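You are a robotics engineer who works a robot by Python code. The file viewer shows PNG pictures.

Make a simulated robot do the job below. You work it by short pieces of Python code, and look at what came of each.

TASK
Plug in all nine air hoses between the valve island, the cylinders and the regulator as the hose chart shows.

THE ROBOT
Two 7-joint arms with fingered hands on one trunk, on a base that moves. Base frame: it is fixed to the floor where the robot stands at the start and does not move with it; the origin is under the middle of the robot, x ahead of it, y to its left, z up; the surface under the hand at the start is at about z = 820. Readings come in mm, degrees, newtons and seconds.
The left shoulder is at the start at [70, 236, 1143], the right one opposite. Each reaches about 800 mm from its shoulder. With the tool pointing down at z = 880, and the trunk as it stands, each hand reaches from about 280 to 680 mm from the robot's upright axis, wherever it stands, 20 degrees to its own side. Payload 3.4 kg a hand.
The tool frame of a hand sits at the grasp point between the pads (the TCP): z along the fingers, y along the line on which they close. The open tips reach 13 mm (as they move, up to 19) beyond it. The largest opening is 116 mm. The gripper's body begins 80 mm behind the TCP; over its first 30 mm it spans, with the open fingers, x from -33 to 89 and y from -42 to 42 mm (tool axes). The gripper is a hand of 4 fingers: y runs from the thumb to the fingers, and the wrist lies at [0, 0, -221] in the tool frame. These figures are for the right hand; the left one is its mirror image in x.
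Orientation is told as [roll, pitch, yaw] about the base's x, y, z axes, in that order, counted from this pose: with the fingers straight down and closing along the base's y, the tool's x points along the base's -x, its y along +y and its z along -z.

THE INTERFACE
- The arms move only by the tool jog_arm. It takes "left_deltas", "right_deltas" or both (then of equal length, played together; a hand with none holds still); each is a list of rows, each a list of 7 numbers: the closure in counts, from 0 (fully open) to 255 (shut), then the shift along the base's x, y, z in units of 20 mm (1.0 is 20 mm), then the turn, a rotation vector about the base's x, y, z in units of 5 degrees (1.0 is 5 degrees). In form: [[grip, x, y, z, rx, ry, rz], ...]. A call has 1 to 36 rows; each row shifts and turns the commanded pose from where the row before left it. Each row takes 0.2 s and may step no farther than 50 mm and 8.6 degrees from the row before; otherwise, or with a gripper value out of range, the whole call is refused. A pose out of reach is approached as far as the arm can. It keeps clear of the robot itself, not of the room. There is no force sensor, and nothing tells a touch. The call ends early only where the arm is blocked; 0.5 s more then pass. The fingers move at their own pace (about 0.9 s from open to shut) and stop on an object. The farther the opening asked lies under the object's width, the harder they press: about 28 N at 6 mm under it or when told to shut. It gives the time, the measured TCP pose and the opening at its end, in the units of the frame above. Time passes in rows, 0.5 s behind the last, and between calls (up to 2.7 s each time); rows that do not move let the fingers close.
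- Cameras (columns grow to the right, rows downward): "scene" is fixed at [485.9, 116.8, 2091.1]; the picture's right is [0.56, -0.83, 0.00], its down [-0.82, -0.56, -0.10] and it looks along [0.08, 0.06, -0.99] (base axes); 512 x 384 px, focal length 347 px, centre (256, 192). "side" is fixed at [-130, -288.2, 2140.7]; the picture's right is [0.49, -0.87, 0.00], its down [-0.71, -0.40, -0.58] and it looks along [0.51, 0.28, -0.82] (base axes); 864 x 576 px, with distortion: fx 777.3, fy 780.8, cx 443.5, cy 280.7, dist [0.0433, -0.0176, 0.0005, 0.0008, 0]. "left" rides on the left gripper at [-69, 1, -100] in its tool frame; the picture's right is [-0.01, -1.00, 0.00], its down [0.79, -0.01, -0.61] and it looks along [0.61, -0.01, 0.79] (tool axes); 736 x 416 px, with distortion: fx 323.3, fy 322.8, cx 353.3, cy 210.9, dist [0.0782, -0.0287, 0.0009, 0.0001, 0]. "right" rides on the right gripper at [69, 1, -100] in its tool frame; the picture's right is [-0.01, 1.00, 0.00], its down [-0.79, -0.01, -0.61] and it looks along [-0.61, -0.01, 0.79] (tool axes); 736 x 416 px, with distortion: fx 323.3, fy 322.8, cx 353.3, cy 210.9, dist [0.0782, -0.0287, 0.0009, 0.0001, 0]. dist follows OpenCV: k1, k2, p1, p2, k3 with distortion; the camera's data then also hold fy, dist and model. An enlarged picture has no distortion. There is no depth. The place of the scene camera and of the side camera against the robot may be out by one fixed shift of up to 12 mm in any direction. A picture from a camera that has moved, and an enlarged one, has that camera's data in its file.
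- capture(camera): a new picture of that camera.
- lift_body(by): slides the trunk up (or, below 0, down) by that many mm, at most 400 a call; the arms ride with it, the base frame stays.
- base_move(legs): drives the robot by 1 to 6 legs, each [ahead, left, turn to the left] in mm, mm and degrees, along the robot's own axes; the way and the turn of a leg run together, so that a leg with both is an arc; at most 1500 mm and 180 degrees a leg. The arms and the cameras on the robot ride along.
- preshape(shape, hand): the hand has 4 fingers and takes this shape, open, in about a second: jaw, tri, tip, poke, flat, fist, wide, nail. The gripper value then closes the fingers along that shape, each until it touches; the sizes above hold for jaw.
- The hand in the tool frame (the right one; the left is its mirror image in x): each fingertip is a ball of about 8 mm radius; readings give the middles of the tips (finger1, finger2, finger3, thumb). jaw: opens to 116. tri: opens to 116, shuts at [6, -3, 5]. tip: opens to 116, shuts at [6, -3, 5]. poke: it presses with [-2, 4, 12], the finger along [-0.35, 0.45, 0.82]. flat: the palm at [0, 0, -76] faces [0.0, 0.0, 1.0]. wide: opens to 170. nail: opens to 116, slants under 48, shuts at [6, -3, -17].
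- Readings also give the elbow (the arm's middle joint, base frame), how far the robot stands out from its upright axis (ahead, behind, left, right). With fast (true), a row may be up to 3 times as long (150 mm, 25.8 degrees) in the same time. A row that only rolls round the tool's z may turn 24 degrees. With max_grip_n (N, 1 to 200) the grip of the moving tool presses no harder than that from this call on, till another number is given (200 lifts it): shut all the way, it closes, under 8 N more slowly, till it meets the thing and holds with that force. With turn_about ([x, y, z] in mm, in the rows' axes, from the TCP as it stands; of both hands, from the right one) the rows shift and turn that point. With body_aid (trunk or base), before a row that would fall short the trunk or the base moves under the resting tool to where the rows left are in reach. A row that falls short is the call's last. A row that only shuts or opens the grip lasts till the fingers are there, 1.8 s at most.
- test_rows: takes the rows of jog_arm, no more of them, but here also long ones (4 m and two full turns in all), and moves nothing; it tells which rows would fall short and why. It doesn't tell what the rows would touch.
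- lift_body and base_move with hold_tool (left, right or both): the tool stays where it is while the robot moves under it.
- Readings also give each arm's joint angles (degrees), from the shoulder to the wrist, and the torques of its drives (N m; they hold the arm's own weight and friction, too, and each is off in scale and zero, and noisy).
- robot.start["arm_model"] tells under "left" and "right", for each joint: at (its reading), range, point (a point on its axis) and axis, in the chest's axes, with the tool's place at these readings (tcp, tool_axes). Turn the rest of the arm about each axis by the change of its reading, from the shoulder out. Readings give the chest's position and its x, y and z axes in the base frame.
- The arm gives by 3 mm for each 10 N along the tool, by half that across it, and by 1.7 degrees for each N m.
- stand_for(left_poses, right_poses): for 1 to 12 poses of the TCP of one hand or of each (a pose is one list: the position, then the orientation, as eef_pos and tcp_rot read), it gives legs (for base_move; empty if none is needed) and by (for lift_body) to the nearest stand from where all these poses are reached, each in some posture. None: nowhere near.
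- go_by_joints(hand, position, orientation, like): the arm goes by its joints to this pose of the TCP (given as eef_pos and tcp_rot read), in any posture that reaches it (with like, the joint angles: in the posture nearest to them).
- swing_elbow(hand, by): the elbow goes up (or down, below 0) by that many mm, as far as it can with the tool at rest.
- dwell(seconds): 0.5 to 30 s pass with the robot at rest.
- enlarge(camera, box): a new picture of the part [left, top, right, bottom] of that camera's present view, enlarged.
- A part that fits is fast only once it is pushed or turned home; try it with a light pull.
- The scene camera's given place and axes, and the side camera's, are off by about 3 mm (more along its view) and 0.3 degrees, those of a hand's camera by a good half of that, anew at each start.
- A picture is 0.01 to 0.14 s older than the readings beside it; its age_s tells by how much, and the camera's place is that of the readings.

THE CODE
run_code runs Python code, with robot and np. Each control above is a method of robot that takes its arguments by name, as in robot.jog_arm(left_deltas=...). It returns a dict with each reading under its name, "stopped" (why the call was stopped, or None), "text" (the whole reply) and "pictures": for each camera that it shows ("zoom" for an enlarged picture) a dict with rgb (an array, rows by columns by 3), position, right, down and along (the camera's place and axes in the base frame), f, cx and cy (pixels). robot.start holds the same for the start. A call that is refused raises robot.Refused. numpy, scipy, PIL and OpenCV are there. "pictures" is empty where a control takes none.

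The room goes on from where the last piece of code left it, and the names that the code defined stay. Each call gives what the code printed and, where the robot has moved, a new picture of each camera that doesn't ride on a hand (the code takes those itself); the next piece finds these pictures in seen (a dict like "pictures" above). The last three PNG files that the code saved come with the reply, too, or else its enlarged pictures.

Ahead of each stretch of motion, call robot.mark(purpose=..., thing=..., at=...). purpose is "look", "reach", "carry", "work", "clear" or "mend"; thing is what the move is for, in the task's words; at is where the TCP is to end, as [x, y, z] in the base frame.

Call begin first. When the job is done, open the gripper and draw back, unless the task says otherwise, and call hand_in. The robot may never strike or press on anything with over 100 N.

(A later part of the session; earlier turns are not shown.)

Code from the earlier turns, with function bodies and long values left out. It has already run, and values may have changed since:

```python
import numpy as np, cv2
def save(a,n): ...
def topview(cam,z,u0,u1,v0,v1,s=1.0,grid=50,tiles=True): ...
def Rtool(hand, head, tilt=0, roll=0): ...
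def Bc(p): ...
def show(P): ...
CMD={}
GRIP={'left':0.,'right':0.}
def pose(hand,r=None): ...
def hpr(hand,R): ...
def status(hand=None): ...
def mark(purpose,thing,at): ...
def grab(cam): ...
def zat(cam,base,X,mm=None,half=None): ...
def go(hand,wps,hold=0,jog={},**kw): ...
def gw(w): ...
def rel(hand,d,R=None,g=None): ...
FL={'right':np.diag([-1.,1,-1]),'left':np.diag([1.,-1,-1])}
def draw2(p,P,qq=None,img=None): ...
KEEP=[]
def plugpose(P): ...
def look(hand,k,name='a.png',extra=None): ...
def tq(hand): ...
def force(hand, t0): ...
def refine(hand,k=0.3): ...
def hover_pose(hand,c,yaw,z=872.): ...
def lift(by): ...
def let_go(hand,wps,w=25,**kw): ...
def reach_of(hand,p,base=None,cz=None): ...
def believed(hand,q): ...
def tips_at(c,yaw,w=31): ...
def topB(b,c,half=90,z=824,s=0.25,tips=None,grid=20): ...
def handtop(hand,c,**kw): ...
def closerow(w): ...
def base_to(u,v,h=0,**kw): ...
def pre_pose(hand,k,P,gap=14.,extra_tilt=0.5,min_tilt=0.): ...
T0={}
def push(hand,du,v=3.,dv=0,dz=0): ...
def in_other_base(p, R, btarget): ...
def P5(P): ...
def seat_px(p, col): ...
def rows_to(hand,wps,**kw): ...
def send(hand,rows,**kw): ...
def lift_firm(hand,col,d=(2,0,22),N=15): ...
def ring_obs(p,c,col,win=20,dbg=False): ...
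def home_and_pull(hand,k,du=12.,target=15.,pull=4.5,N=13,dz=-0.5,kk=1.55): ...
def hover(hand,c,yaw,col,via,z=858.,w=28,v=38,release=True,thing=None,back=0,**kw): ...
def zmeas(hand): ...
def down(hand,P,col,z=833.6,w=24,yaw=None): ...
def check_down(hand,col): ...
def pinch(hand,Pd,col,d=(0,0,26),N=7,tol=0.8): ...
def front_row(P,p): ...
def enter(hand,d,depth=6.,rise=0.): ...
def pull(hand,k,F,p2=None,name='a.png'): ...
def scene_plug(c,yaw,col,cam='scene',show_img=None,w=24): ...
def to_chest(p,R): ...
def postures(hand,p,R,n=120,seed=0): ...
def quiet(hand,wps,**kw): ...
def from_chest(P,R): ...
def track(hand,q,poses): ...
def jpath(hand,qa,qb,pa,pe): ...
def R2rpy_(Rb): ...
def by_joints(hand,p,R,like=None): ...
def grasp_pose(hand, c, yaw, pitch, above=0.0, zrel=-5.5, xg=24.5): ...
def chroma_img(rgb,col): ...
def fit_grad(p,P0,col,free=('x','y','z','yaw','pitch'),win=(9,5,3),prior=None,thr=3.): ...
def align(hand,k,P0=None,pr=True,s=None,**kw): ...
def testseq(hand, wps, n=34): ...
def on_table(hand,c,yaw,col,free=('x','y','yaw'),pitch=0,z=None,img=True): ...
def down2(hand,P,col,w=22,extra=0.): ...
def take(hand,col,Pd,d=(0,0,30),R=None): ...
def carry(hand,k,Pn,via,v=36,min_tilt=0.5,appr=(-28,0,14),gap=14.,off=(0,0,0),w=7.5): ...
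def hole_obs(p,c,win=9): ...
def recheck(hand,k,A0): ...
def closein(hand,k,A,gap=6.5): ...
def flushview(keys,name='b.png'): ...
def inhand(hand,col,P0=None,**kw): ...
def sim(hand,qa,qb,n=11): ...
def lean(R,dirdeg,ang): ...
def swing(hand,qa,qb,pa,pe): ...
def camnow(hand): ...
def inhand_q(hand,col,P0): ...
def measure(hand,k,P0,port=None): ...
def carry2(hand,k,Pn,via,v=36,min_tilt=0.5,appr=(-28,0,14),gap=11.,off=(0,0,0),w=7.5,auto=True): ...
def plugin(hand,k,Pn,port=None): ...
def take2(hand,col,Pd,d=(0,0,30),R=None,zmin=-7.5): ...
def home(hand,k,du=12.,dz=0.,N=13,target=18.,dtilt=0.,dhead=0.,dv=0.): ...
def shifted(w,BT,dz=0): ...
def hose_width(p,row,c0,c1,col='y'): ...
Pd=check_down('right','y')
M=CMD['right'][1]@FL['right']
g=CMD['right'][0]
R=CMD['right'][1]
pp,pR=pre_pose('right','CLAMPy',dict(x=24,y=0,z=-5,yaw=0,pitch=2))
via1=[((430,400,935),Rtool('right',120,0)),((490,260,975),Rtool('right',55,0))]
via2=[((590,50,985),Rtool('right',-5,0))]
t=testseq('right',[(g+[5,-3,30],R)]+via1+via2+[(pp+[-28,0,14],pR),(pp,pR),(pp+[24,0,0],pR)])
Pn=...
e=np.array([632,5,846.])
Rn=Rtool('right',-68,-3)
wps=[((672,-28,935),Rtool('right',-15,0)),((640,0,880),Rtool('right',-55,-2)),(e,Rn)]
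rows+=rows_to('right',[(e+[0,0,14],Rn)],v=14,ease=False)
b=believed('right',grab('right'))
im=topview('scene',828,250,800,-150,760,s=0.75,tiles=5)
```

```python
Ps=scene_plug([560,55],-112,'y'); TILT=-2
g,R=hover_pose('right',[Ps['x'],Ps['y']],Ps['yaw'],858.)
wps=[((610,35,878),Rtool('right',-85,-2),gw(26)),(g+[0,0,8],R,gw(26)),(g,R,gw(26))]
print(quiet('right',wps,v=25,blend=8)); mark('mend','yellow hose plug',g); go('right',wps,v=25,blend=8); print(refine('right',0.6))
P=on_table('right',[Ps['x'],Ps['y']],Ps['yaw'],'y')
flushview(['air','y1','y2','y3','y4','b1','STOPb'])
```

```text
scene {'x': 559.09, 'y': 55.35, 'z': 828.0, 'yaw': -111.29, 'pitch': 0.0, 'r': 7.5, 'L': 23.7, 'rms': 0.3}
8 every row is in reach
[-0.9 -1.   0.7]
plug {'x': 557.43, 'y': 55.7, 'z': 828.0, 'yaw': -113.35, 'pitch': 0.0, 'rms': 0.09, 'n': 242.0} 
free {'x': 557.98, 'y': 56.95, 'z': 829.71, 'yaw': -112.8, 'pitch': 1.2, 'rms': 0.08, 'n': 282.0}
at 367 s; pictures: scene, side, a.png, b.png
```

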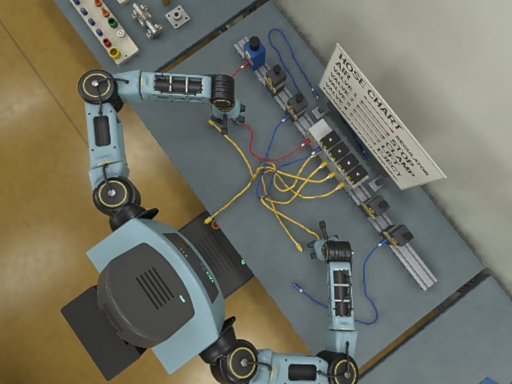

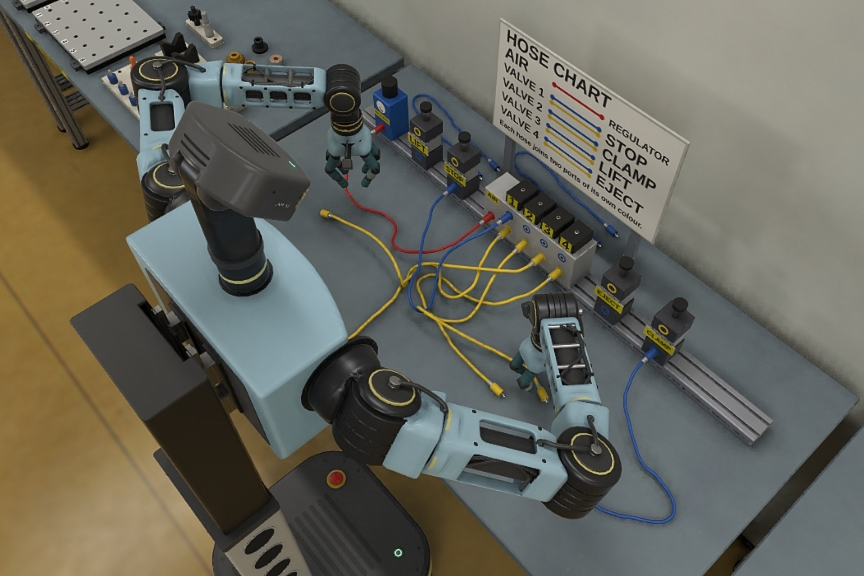

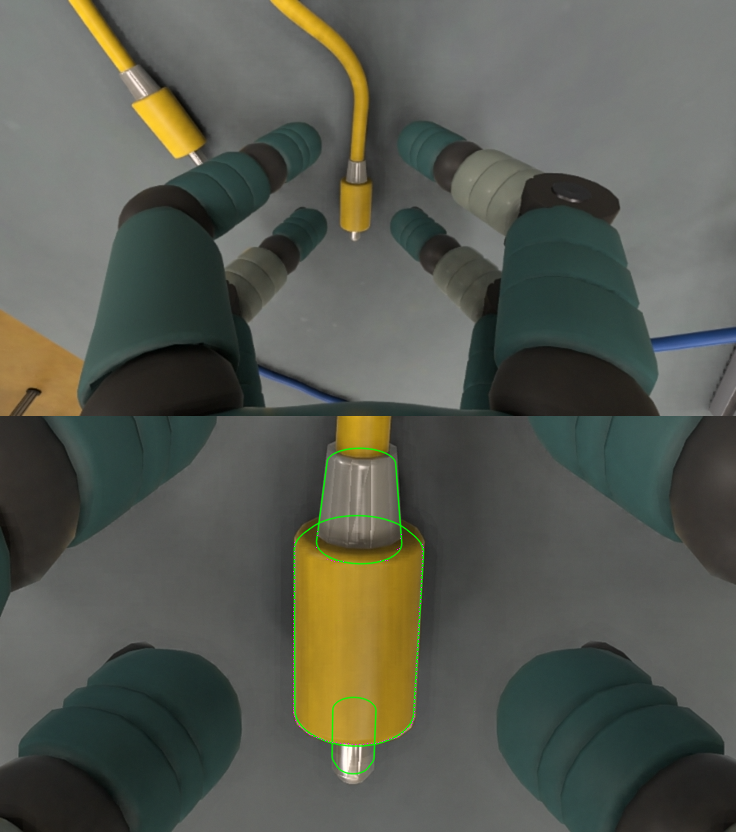

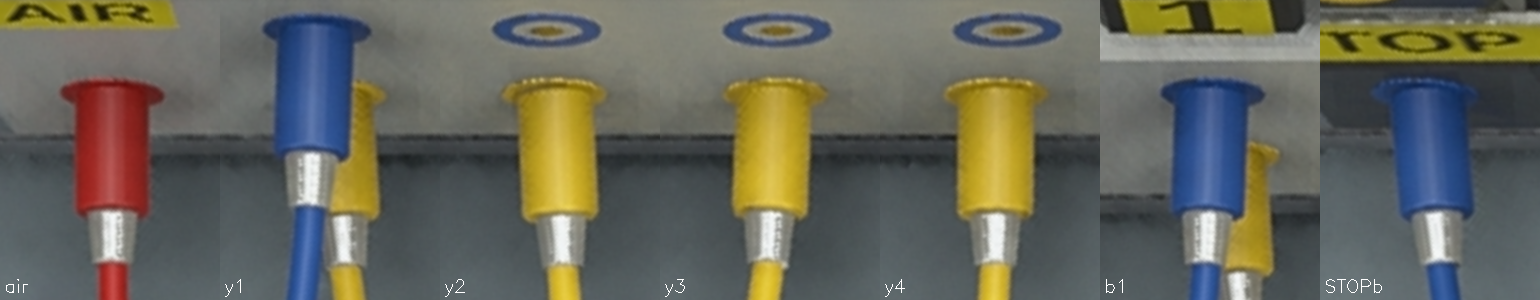

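```python
p=KEEP[-1][2]; best=None
for pt in(6,10,14):
    Q,qq=fit_grad(p,dict(P5(P['free']),pitch=pt),'y',win=(9,5,3)); print(show(Q))
    if best is None or Q['n']/(0.1+Q['rms'])>best[0]: best=(Q['n']/(0.1+Q['rms']),Q,qq)
Q=best[1]; save(draw2(p,Q,best[2]),'a.png')
```

```text
{'x': 558.19, 'y': 57.44, 'z': 829.93, 'yaw': -113.05, 'pitch': 8.86, 'rms': 0.03, 'n': 336.0}
{'x': 558.19, 'y': 57.44, 'z': 829.93, 'yaw': -113.05, 'pitch': 8.87, 'rms': 0.03, 'n': 336.0}
{'x': 558.19, 'y': 57.44, 'z': 829.93, 'yaw': -113.05, 'pitch': 8.86, 'rms': 0.03, 'n': 336.0}
at 367 s; pictures: a.png
```

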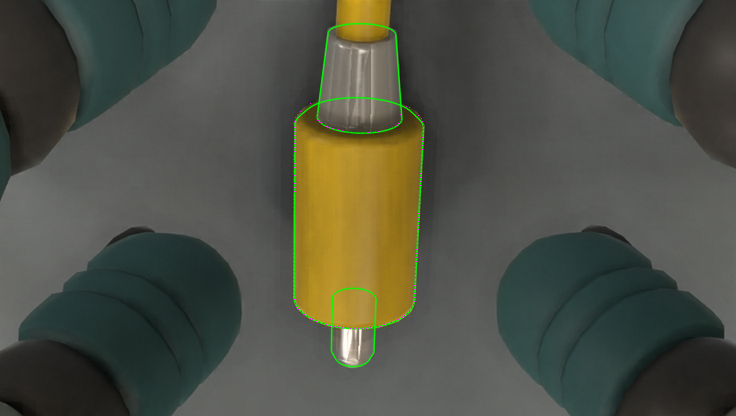

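```python
TILT=-0.5
Pd=down('right',Q,'y',z=833.2,w=22); status('right')
```

```text
down {'x': 25.29, 'y': 0.24, 'z': -3.89, 'yaw': -0.26, 'pitch': 9.66, 'rms': 0.03, 'n': 379.0} z 833.8 F [ 0.1  0.4 -2.2]
t 367.7 stopped None base [124.1 285.2   0.2] chest z 1252.8
right [567.9  80.5 834.1] head,tilt,roll [-112.8   -0.3    0. ] w 22.4 err [0.2 0.5 0.9] q [57, 48, -83, 98, 65, -75, 75] elbow [ 365. -133. 1144.]
at 368 s; pictures: scene, side, a.png
```

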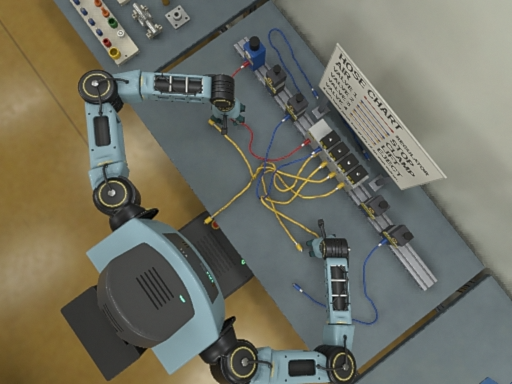

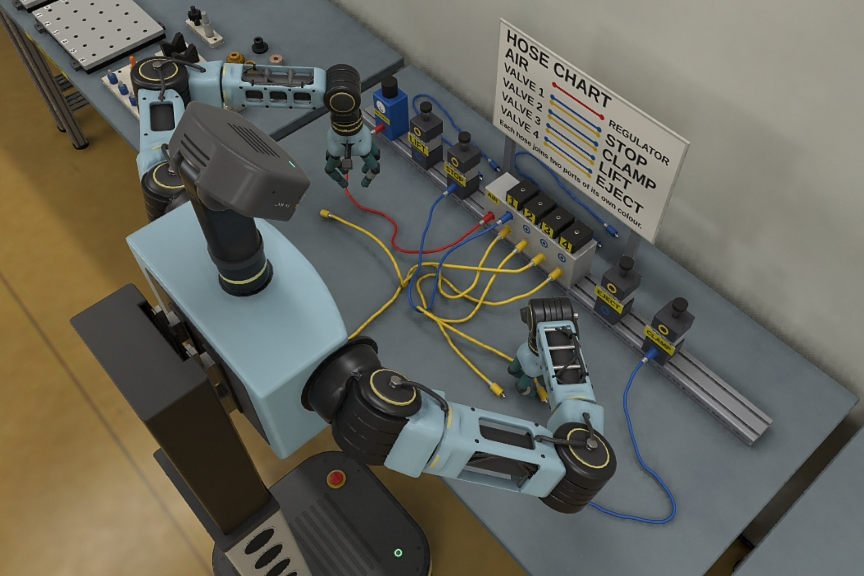

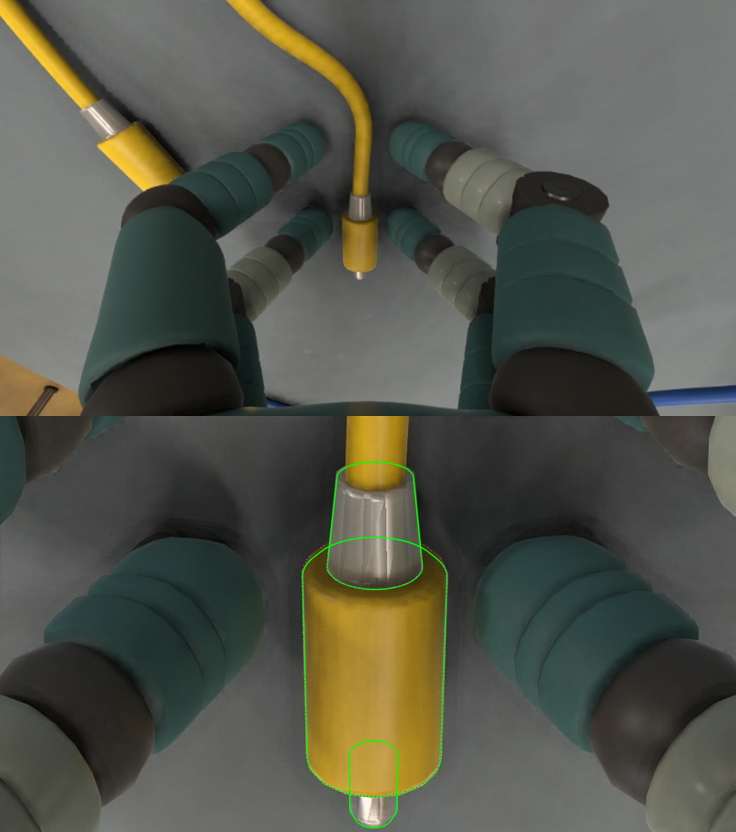

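```python
go('right',[rel('right',[0,0,-0.6])],ease=False)
Pn=take2('right','y',Pd,d=(5,-3,28))
if Pn:
    via=[((600,30,905),Rtool('right',-78,-1)),((640,-15,950),Rtool('right',-35,-3))]
    pp,pR=pre_pose('right','CLAMPy',Pn,min_tilt=-7,gap=11); t=testseq('right',via+[(pp+[-28,0,8],pR),(pp,pR),(pp+[24,0,0],pR)]); print(t,hpr('right',pR))
    if 'every row' in t: A=carry2('right','CLAMPy',Pn,via,v=26,w=8.3,min_tilt=-7,appr=(-26,3,6),off=(-1.5,-1,0))
```

```text
closed [[19.5, 5.9, 6.5], [-19.0, 11.2, 5.5], [-18.4, -15.3, 5.3], [17.6, -8.0, 5.5]]
lifted {'x': 24.33, 'y': -2.07, 'z': -4.64, 'yaw': 0.56, 'pitch': 9.14, 'rms': 0.03, 'n': 249.0}
15 every row is in reach [-0.5644814 -7.         0.       ]
t 375.8 stopped None base [124.1 285.2   0.2] chest z 1252.3
right [696.8 -31.4 959.8] head,tilt,roll [-0.7 -7.   0.2] w 1.2 err [-0.7  0.3 -0.7] q [78, 38, -80, 55, 83, -92, -72] elbow [ 425.  -95. 1206.]
plug {'x': 22.85, 'y': -1.91, 'z': -3.68, 'yaw': 1.35, 'pitch': 5.62, 'rms': 0.05, 'n': 207.0} axis [ 0.7 -1.3]
port [752.5 -35.3 954.5] scales [1.0, np.float64(0.974), np.float64(0.984)] d [12.26 -1.82  1.4 ] t 375.8
plug {'x': 23.04, 'y': -1.91, 'z': -3.85, 'yaw': 1.3, 'pitch': 5.9, 'rms': 0.07, 'n': 227.0} axis [ 0.6 -1. ]
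port [752.7 -35.4 954.8] scales [1.0, np.float64(0.997), np.float64(1.006)] d [ 6.17 -0.29  0.64] t 376.9
t 378.2 stopped None base [124.  285.2   0.1] chest z 1251.9
right [714.2 -34.  961.8] head,tilt,roll [-0.6 -7.1  0.2] w 1.1 err [-1.7 -0.2 -0.6] q [79, 31, -80, 44, 82, -93, -78] elbow [ 439.  -69. 1210.]
[[19.5, 5.9, 6.5], [-19.3, 10.6, 5.1], [-18.9, -15.1, 3.4], [19.0, -6.8, 5.2]] F [7.1 0.3 0.1]
at 378 s; pictures: scene, side, a.png
```

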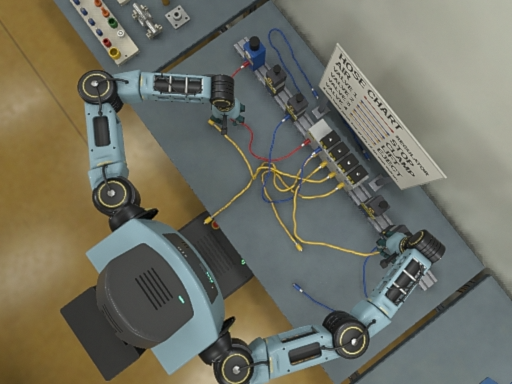

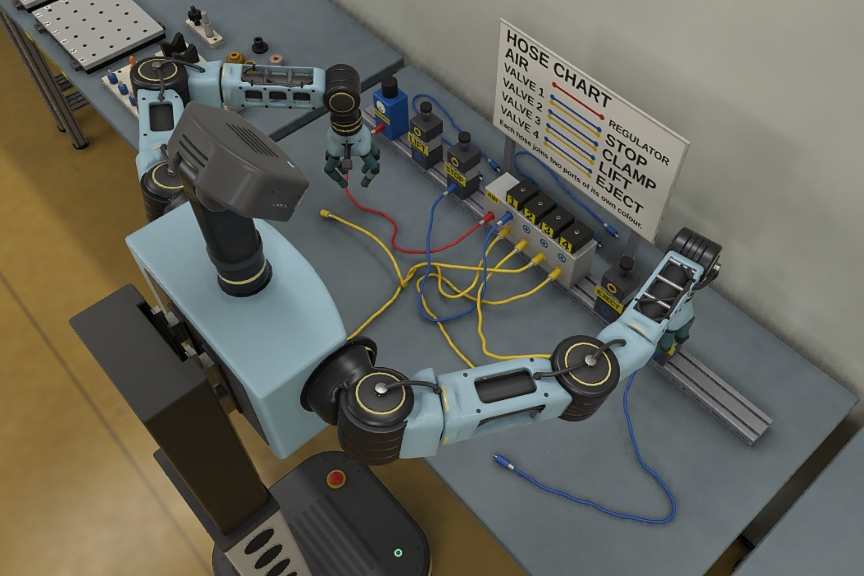

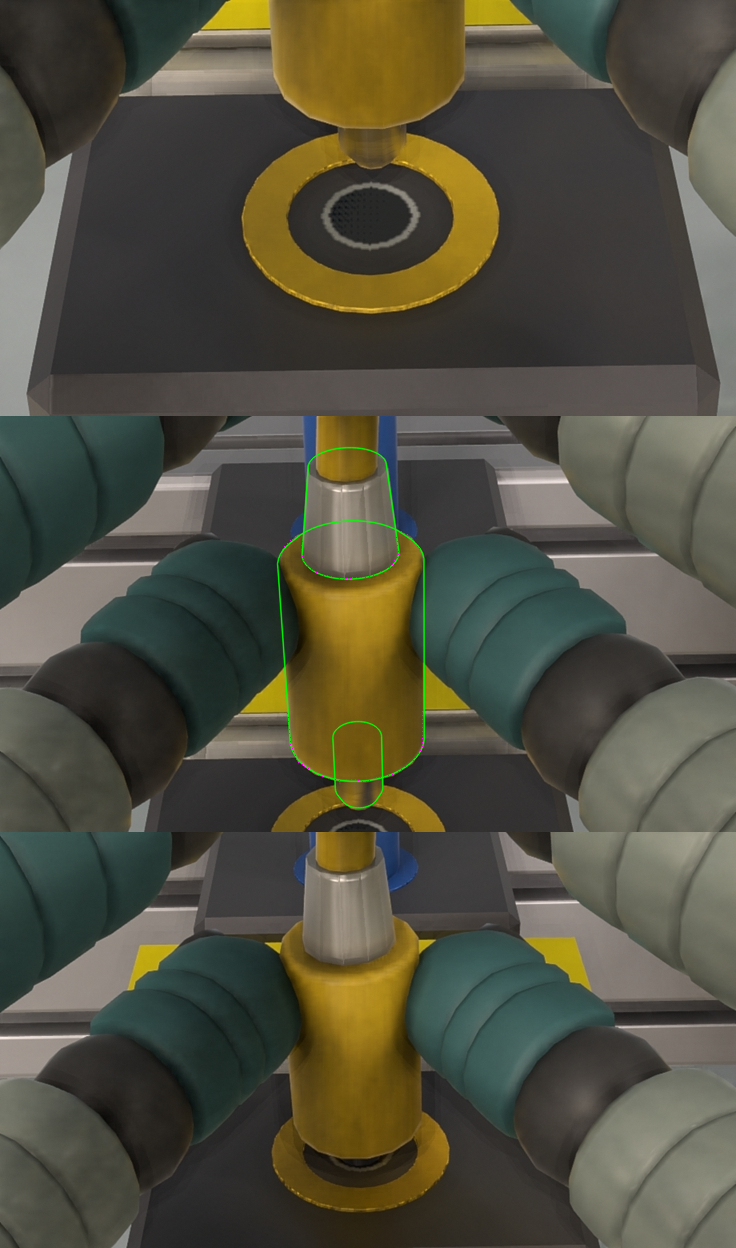

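```python
F,p2=home('right','CLAMPy',du=12.,dz=0.,dtilt=3.,N=14)
```

```text
home F [ 9.7 -0.5 -3.6] [724.1 -33.1 963.9] [-0.7 -4.3  0.4]
push 3.5 F [ 8.7 -0.5 -4.7] tcp [728.1 -33.2 963.3] None
at 381 s; pictures: scene, side, a.png
```

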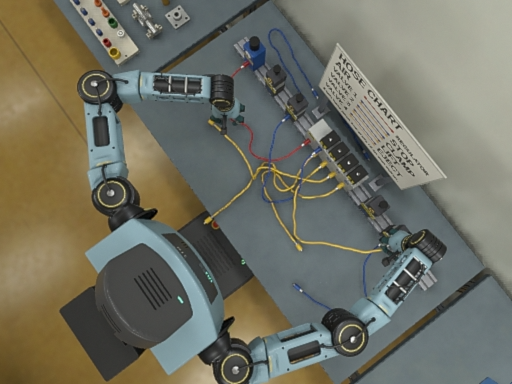

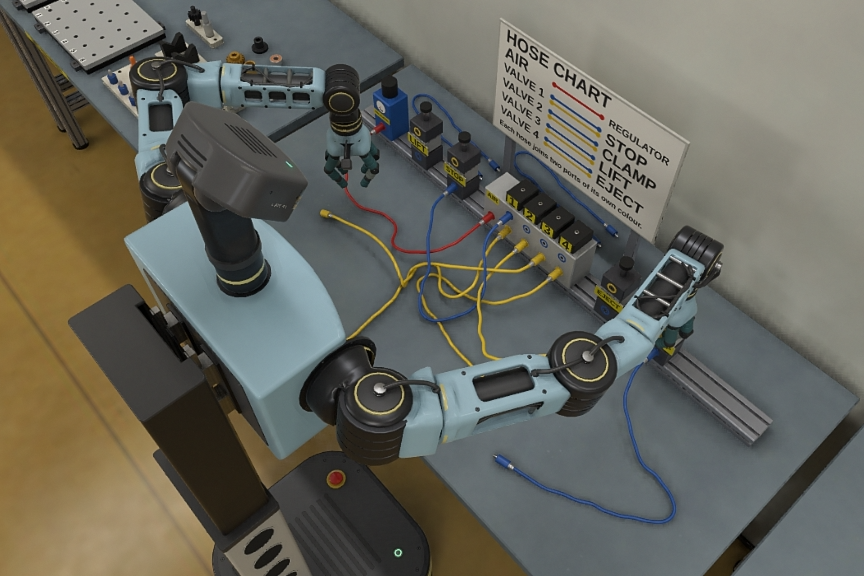

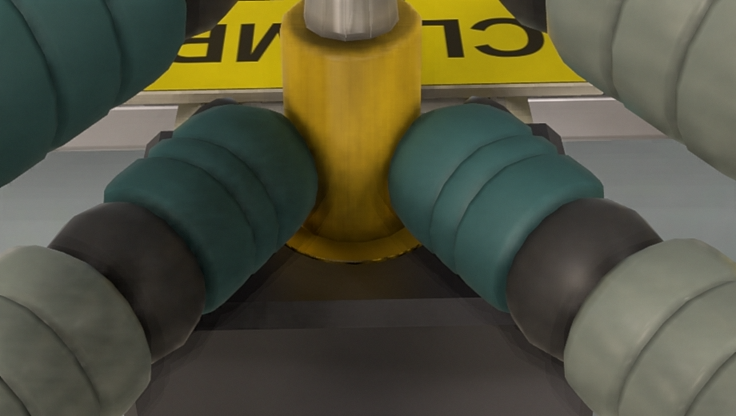

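```python
P,p,qq=inhand_q('right','y',dict(x=13,y=-1.5,z=-8,yaw=1,pitch=4)); M=pose('right')[1]@FL['right']; ax=M@plugpose(P)[1]
cP=pose('right')[0]+M@plugpose(P)[0]; print(show(P),np.degrees([np.arctan2(ax[1],ax[0]),np.arcsin(ax[2])]).round(1),cP)
if not(abs(cP[0]-740.3)<3 and abs(cP[2]-954.5)<3): cP=np.array([740.,-35.3,954.6])
mark('work','yellow hose plug',[716,-35,960])
p0,R=CMD['right']; e0=p0-pose('right')[0]; print(e0)
rows=rows_to('right',[(p0+[-3,0,0],R)],v=5,ease=False)+[closerow(22)]; GRIP['right']=gw(22)
g,Rg=grasp_pose('right',cP,0,-1.,zrel=-4.3,xg=26.)
rows+=rows_to('right',[(g+[-1,0,0],Rg)],v=6,ease=False)
send('right',rows); T0['right']=tq('right'); status('right')
Pd,p,qq=inhand_q('right','y',dict(x=26,y=0,z=-4.5,yaw=1,pitch=2)); print(show(Pd)); p1,_=look('right','CLAMPy regrip'); save(np.vstack([draw2(p,Pd,qq),p1['rgb']]),'a.png')
```

```text
{'x': 13.77, 'y': -2.08, 'z': -10.36, 'yaw': 0.24, 'pitch': -0.43, 'rms': 0.08, 'n': 137.0} [-0.5 -4.4] [741.05611445 -35.32158861 951.98285954]
[ 2.95623689 -0.62320405 -1.96195375]
t 383.0 stopped None base [124.1 285.2   0.2] chest z 1252.1
right [714.3 -36.6 957. ] head,tilt,roll [-0.1 -0.9  0.1] w 23.4 err [ 0.2 -1.3  0.3] q [76, 39, -79, 58, 80, -87, -72] elbow [ 419. -101. 1204.]
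{'x': 27.84, 'y': 0.32, 'z': -3.25, 'yaw': -0.67, 'pitch': 1.61, 'rms': 0.04, 'n': 190.0}
at 383 s; pictures: scene, side, a.png
```

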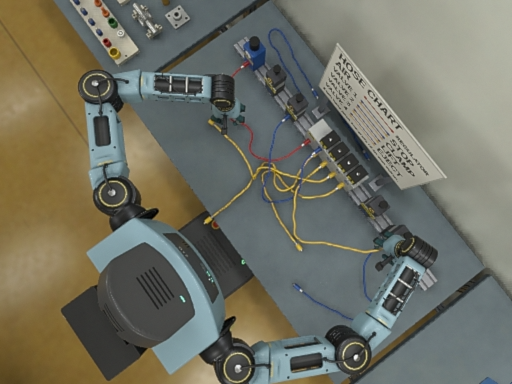

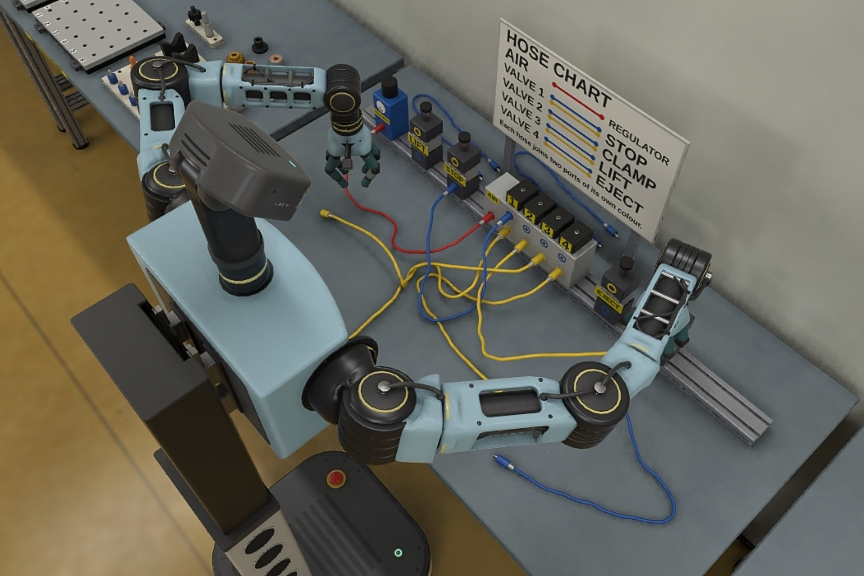

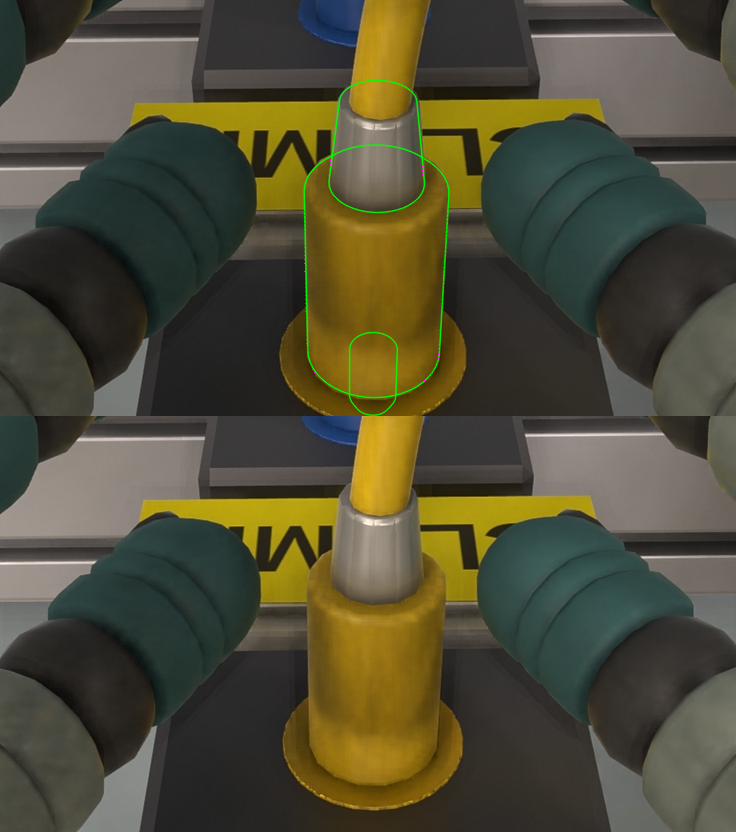

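```python
send('right',rows_to('right',[rel('right',[2.,0,0])],ease=False)+[[255.,0,0,0,0,0,0]],max_grip_n=15); print(force('right',T0['right']))
F,p2=home('right','CLAMPy',du=9.5,dz=-0.5,N=15,target=16)
F2=pull('right','CLAMPy',F,p2)
```

```text
[ 0.2 -0.3  2.6]
home F [21.6 -0.6  2.1] [718.  -35.5 956.5] [-0.1 -1.7  0.2]
push -12.0 F [-0.5  1.4  0.3] tcp [717.  -36.8 956.6] None
push -1.5789473684210527 F [-4.8  0.4  0.2] tcp [716.6 -36.7 956.4] None
at 388 s; pictures: scene, side, a.png
```

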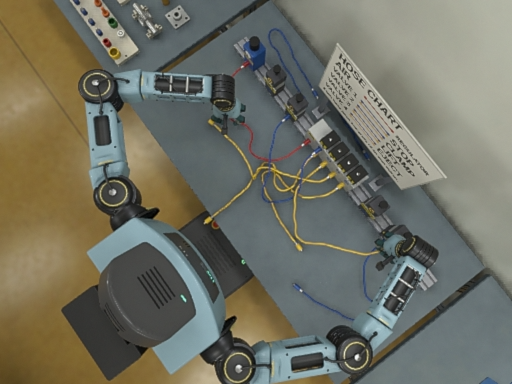

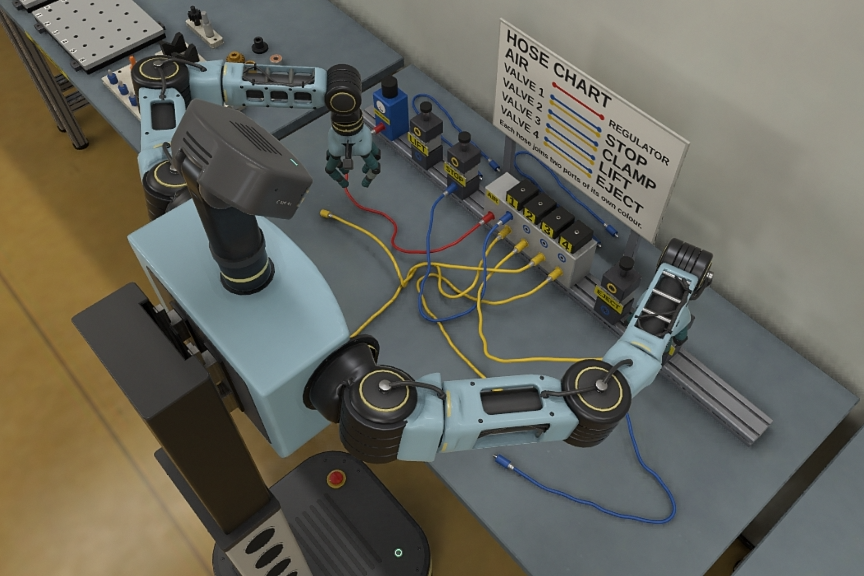

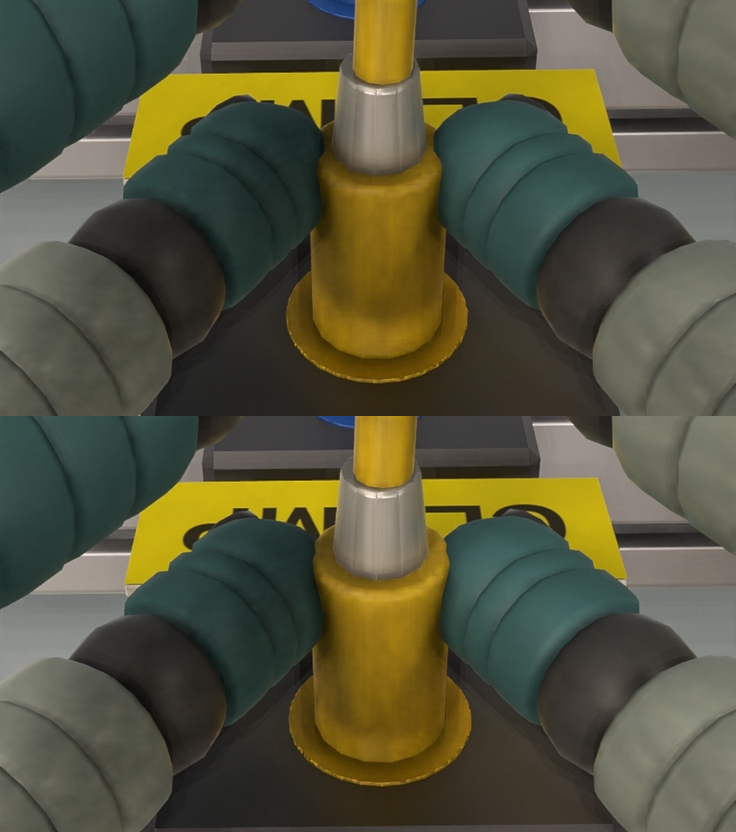

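```python
p0,Rc=CMD['right']; e=np.array([500,-10,1010.])
wps=[(p0+[-8,0,22],Rc,gw(25)),(p0+[-50,-5,55],Rc,gw(26)),(e,Rtool('right',0,0),gw(26))]
print(quiet('right',wps,v=38,blend=15)); mark('clear','yellow hose plug',e); let_go('right',wps,v=38,blend=15); status()
im=topview('scene',828,250,800,-150,760,s=0.75,tiles=5); save(im,'top.png')
Ps=scene_plug([298,392],180,'y')
for dz,tl in((0,-3),(0,-9),(80,-9)):
    g,R=grasp_pose('left',[Ps['x'],Ps['y'],822],Ps['yaw'],tl,zrel=-4)
    pl,plR=pre_pose('left','STOPy',dict(x=24,y=0,z=-5,yaw=0,pitch=2))
    wl=[((450,470,940),Rtool('left',130,0)),(g+[5,0,40],R),(g,R),(g+[10,0,30],R),((430,480,930),Rtool('left',135,0)),((550,560,975),Rtool('left',55,0)),(pl+[-28,0,14],plR),(pl,plR),(pl+[24,0,0],plR)]
    print(dz,tl,testseq('left',[(np.array(a,float)-[0,0,dz],b) for a,b in wl]))
```

```text
8 every row is in reach
t 391.3 stopped None base [124.1 285.2   0.2] chest z 1254.2
left [566.4 609.4 973.1] head,tilt,roll [49.8  0.1 -0.1] w 25.7 err [ 1.7  0.  -1.4] q [79, 71, -88, 109, 84, -83, -2] elbow [ 308.  771. 1233.]
right [ 500.4  -10.9 1009.7] head,tilt,roll [-0.2 -0.4  0.3] w 27.3 err [ 0.4 -0.9 -0.3] q [72, 79, -75, 126, 86, -90, -43] elbow [ 269. -214. 1237.]
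scene {'x': 298.11, 'y': 392.7, 'z': 828.0, 'yaw': 182.07, 'pitch': 0.0, 'r': 7.5, 'L': 23.7, 'rms': 0.62}
0 -3 35 every row is in reach
0 -9 35 left hand would fall short: row 12, 13 (row 12: joint 4 at its end (1 is at the shoulder); short by 23.0 mm and 7.0 degrees; another posture of the arm reaches the last pose; with body_aid the robot looks for a place from which the rows are in reach)
80 -9 35 every row is in reach
at 391 s; pictures: scene, side, top.png
```

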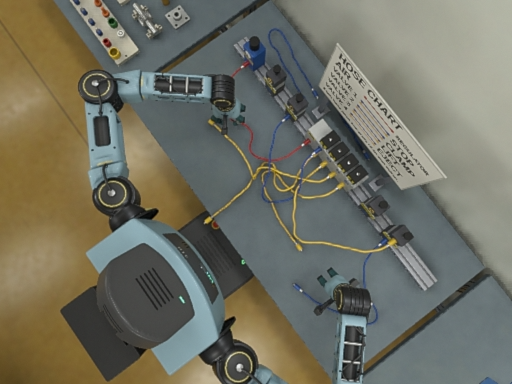

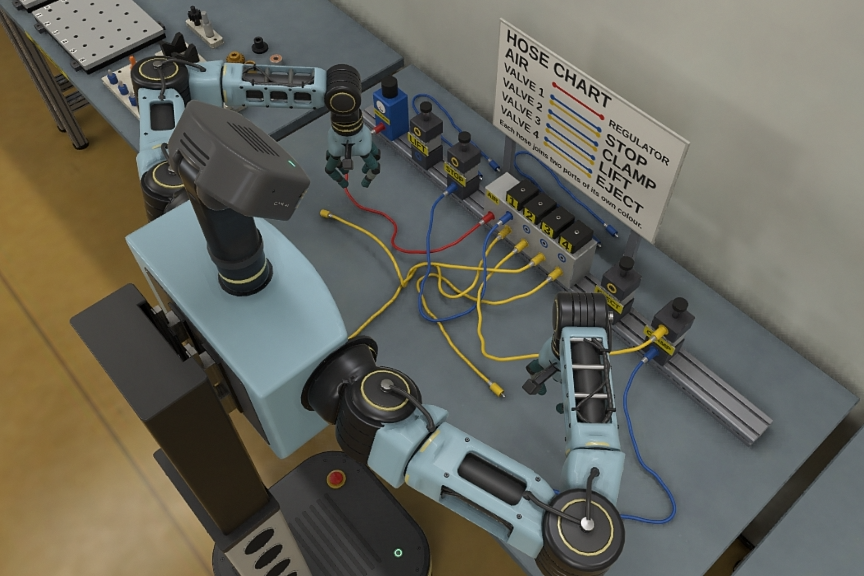

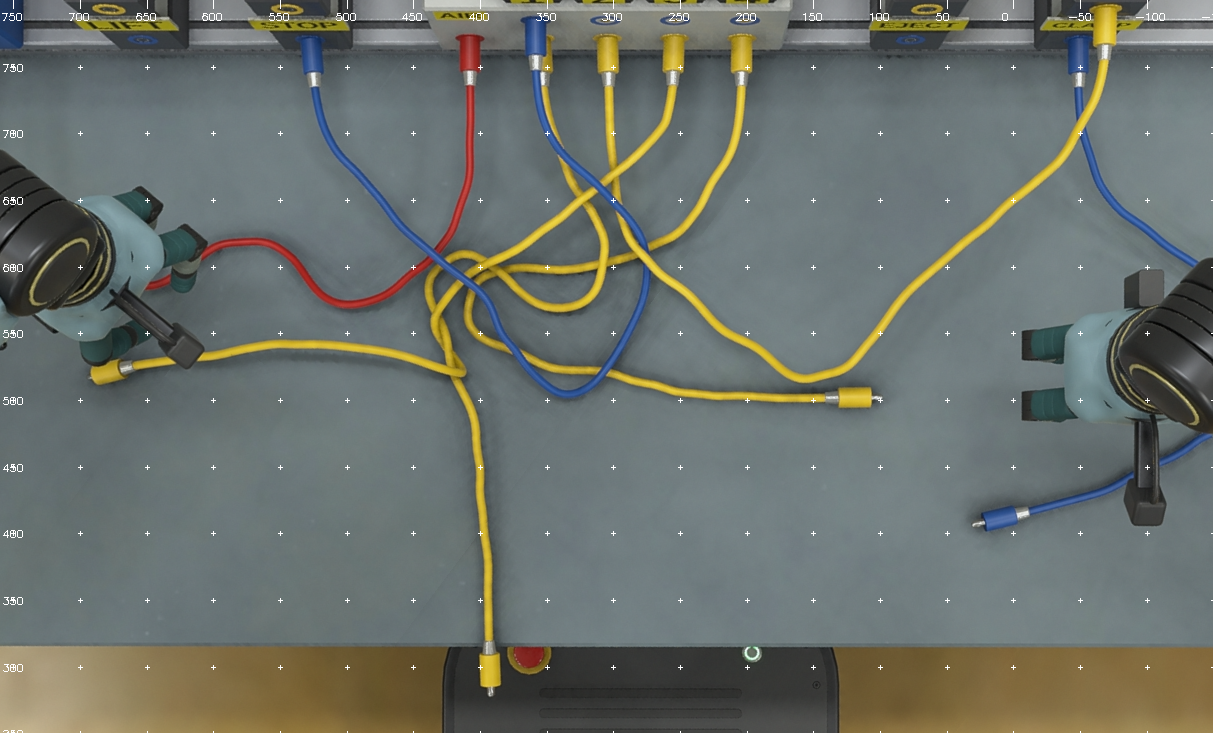

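```python
g,R=grasp_pose('left',[Ps['x'],Ps['y'],824],Ps['yaw'],-5,zrel=-4,above=30)
mark('reach','yellow hose plug',g); lift(60)
wps=[((460,490,965),Rtool('left',120,0),gw(25)),(g+[12,8,30],R,gw(25)),(g,R,gw(25))]
t=quiet('left',wps,v=40,w=8.3,blend=12); print(t)
if 'every row' in t:
    go('left',wps,v=40,w=8.3,blend=12); status('left'); print(refine('left',0.6))
    b=believed('left',grab('left')); p=believed('left',zat('left',b,np.array([Ps['x'],Ps['y'],824.]),mm=45)); best=None
    for pt,z in((0,826),(-6,824),(-12,821)):
        try: Q,qq=fit_grad(p,dict(x=Ps['x'],y=Ps['y'],z=z,yaw=Ps['yaw'],pitch=pt),'y',win=(25,14,7,3)); print(show(Q))
        except Exception as e: continue
        if best is None or Q['n']/(0.1+Q['rms'])>best[0]: best=(Q['n']/(0.1+Q['rms']),Q,qq)
    Q=best[1]; save(np.vstack([b['rgb'],draw2(p,Q,best[2])]),'a.png')
```

```text
18 every row is in reach
t 397.5 stopped None base [124.1 285.2   0.2] chest z 1312.8
left [325.2 394.6 858.5] head,tilt,roll [-177.8   -4.8   -0.2] w 25.7 err [ 3.   1.  -1.6] q [8, 44, -74, 132, 14, -91, 170] elbow [ 234.  689. 1098.]
[ 2.5  0.9 -2. ]
{'x': 299.8, 'y': 392.0, 'z': 825.17, 'yaw': 181.61, 'pitch': -8.5, 'rms': 0.03, 'n': 335.0}
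{'x': 299.8, 'y': 392.0, 'z': 825.17, 'yaw': 181.61, 'pitch': -8.5, 'rms': 0.03, 'n': 335.0}
{'x': 299.8, 'y': 392.0, 'z': 825.16, 'yaw': 181.61, 'pitch': -8.49, 'rms': 0.03, 'n': 335.0}
at 397 s; pictures: scene, side, a.png
```

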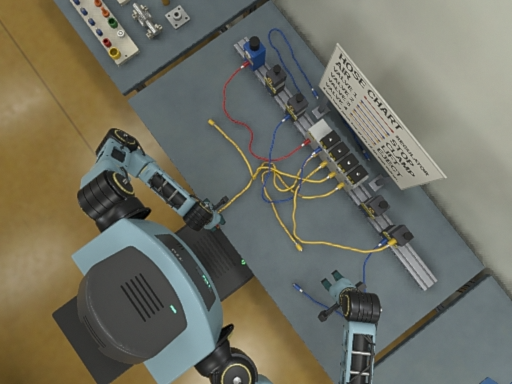

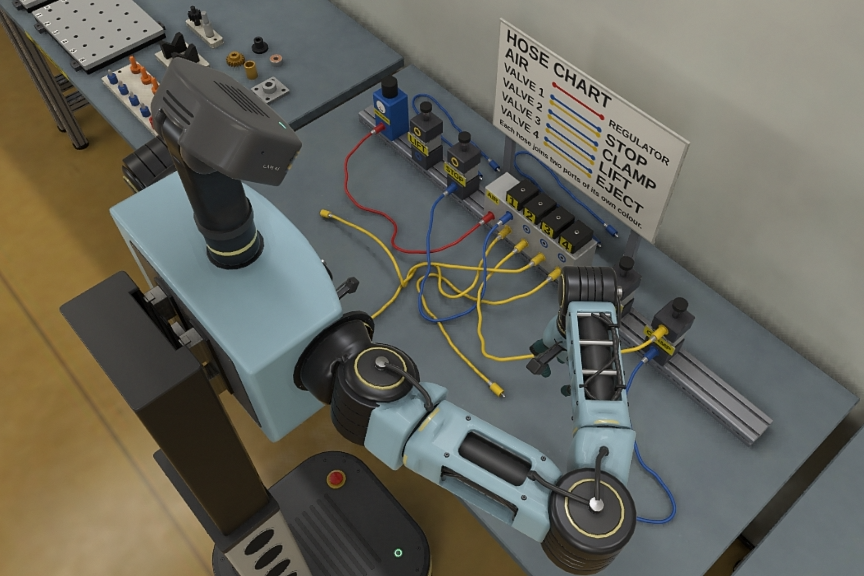

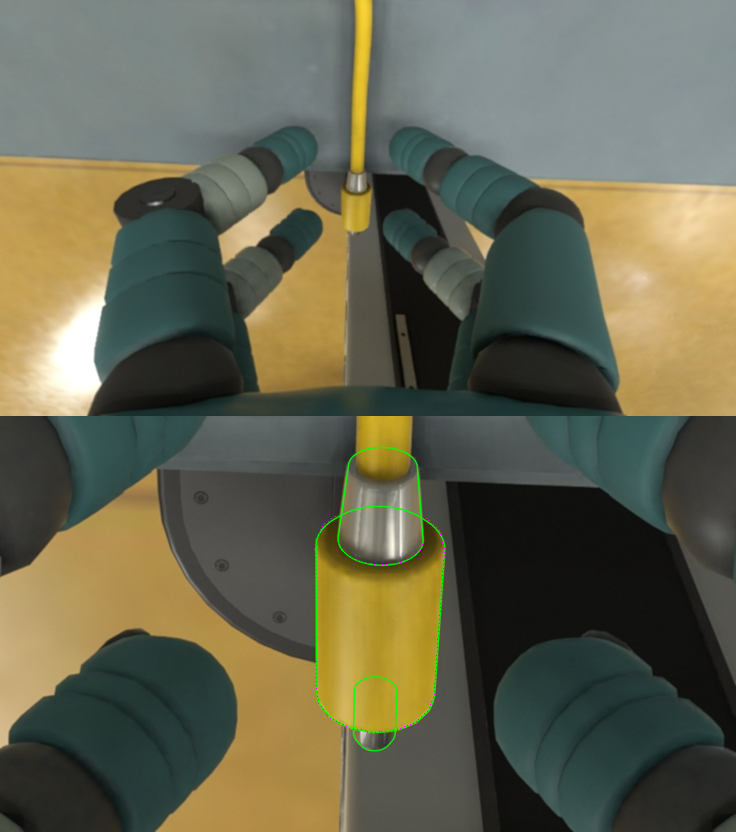

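```python
g,R=grasp_pose('left',[Q['x'],Q['y'],Q['z']],Q['yaw']-1,-7.5,zrel=-3.6,xg=24.8)
pl,plR=pre_pose('left','STOPy',dict(x=24,y=0,z=-4,yaw=0,pitch=0))
viaY=[((420,470,915),Rtool('left',140,-2)),((545,560,970),Rtool('left',60,0))]
t=testseq('left',[(g+[0,0,13],R),(g,R),(g+[12,0,28],R)]+viaY+[(pl+[-28,0,10],plR),(pl,plR),(pl+[24,0,0],plR)]); print(t)
if 'every row' in t:
    T0['left']=tq('left'); go('left',[(g+[0,0,13],R,gw(22)),(g,R,gw(22))],v=11,ease=False,blend=4)
    Pd,p,qq=inhand_q('left','y',dict(x=24.8,y=0,z=-3.6,yaw=1,pitch=-1)); print(show(Pd),force('left',T0['left'])); status('left'); save(np.vstack([grab('left')['rgb'],draw2(p,Pd,qq)]),'a.png')
```

```text
24 every row is in reach
{'x': 25.78, 'y': -0.78, 'z': -5.16, 'yaw': 0.88, 'pitch': -1.02, 'rms': 0.04, 'n': 328.0} [-0.2 -0.6 -1.2]
t 398.5 stopped None base [124.1 285.2   0.2] chest z 1311.5
left [324.9 391.  832.4] head,tilt,roll [-179.3   -7.1   -0.3] w 21.6 err [ 1.  -1.3  0.4] q [2, 41, -72, 127, 8, -87, 166] elbow [ 217.  683. 1090.]
at 399 s; pictures: scene, side, a.png
```

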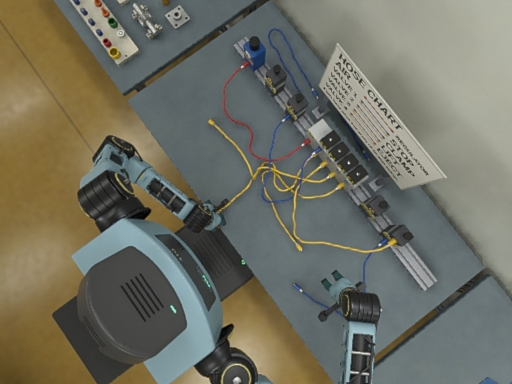

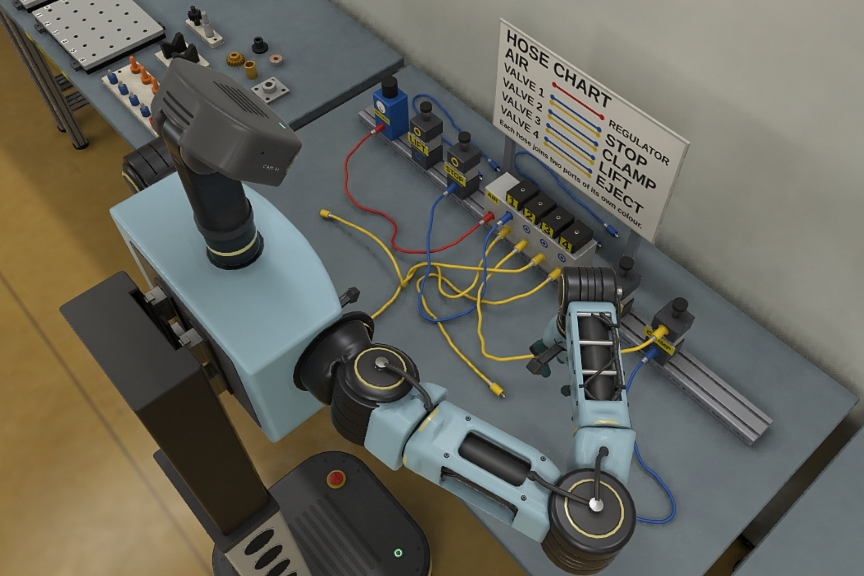

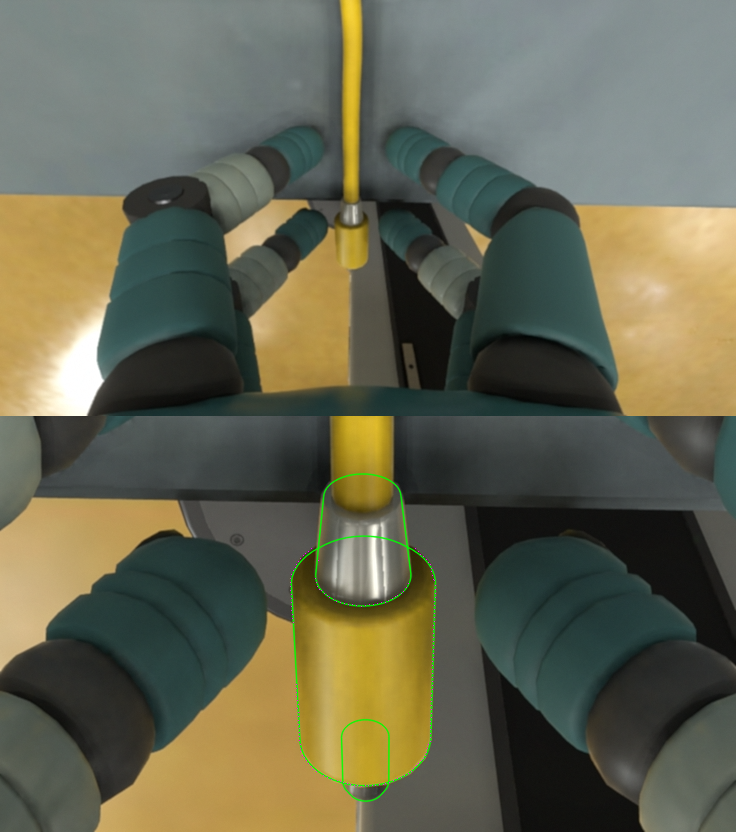

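```python
go('left',[rel('left',[-1.0,0,-1.3])],ease=False)
Pn=take2('left','y',Pd,d=(12,0,28))
if Pn: A=carry2('left','STOPy',Pn,viaY,v=32,w=8.3,min_tilt=-4,appr=(-28,4,8),off=(0,-1,0))
```

```text
closed [[-19.0, 15.3, 6.3], [19.1, 15.2, 5.3], [19.1, -14.9, 5.1], [-18.4, -8.2, 5.1]]
lifted {'x': 24.64, 'y': 0.54, 'z': -5.68, 'yaw': 8.0, 'pitch': 1.16, 'rms': 0.06, 'n': 221.0}
t 407.5 stopped None base [124.1 285.2   0.2] chest z 1312.0
left [697.3 516.6 957.8] head,tilt,roll [-8.  -0.4  0.1] w 0.0 err [-0.8 -1.3 -1.7] q [59, 30, -60, 65, 61, -90, -70] elbow [ 417.  639. 1195.]
plug {'x': 23.26, 'y': 0.57, 'z': -5.01, 'yaw': 8.11, 'pitch': -0.53, 'rms': 0.07, 'n': 218.0} axis [ 0.2 -0.8]
port [754.2 514.8 955. ] scales [1.0, np.float64(0.991), np.float64(1.002)] d [12.56  0.65  2.45] t 407.5
plug {'x': 23.76, 'y': 0.59, 'z': -5.63, 'yaw': 8.09, 'pitch': -0.54, 'rms': 0.09, 'n': 250.0} axis [ 0.3 -0.9]
port [754.7 516.  954.1] scales [1.0, np.float64(1.0), np.float64(1.008)] d [4.81 0.26 0.61] t 408.4
t 410.0 stopped None base [124.  285.2   0.2] chest z 1312.5
left [714.8 517.3 960.7] head,tilt,roll [-7.9 -0.4  0.2] w 0.0 err [-0.6 -1.5 -1.7] q [62, 26, -60, 57, 60, -89, -74] elbow [ 428.  619. 1201.]
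[[-19.0, 14.4, 6.0], [18.2, 13.3, 5.4], [18.4, -12.3, 4.4], [-19.1, -2.8, 6.3]] F [ 6.3 -0.4 -0.5]
at 410 s; pictures: scene, side, a.png
```

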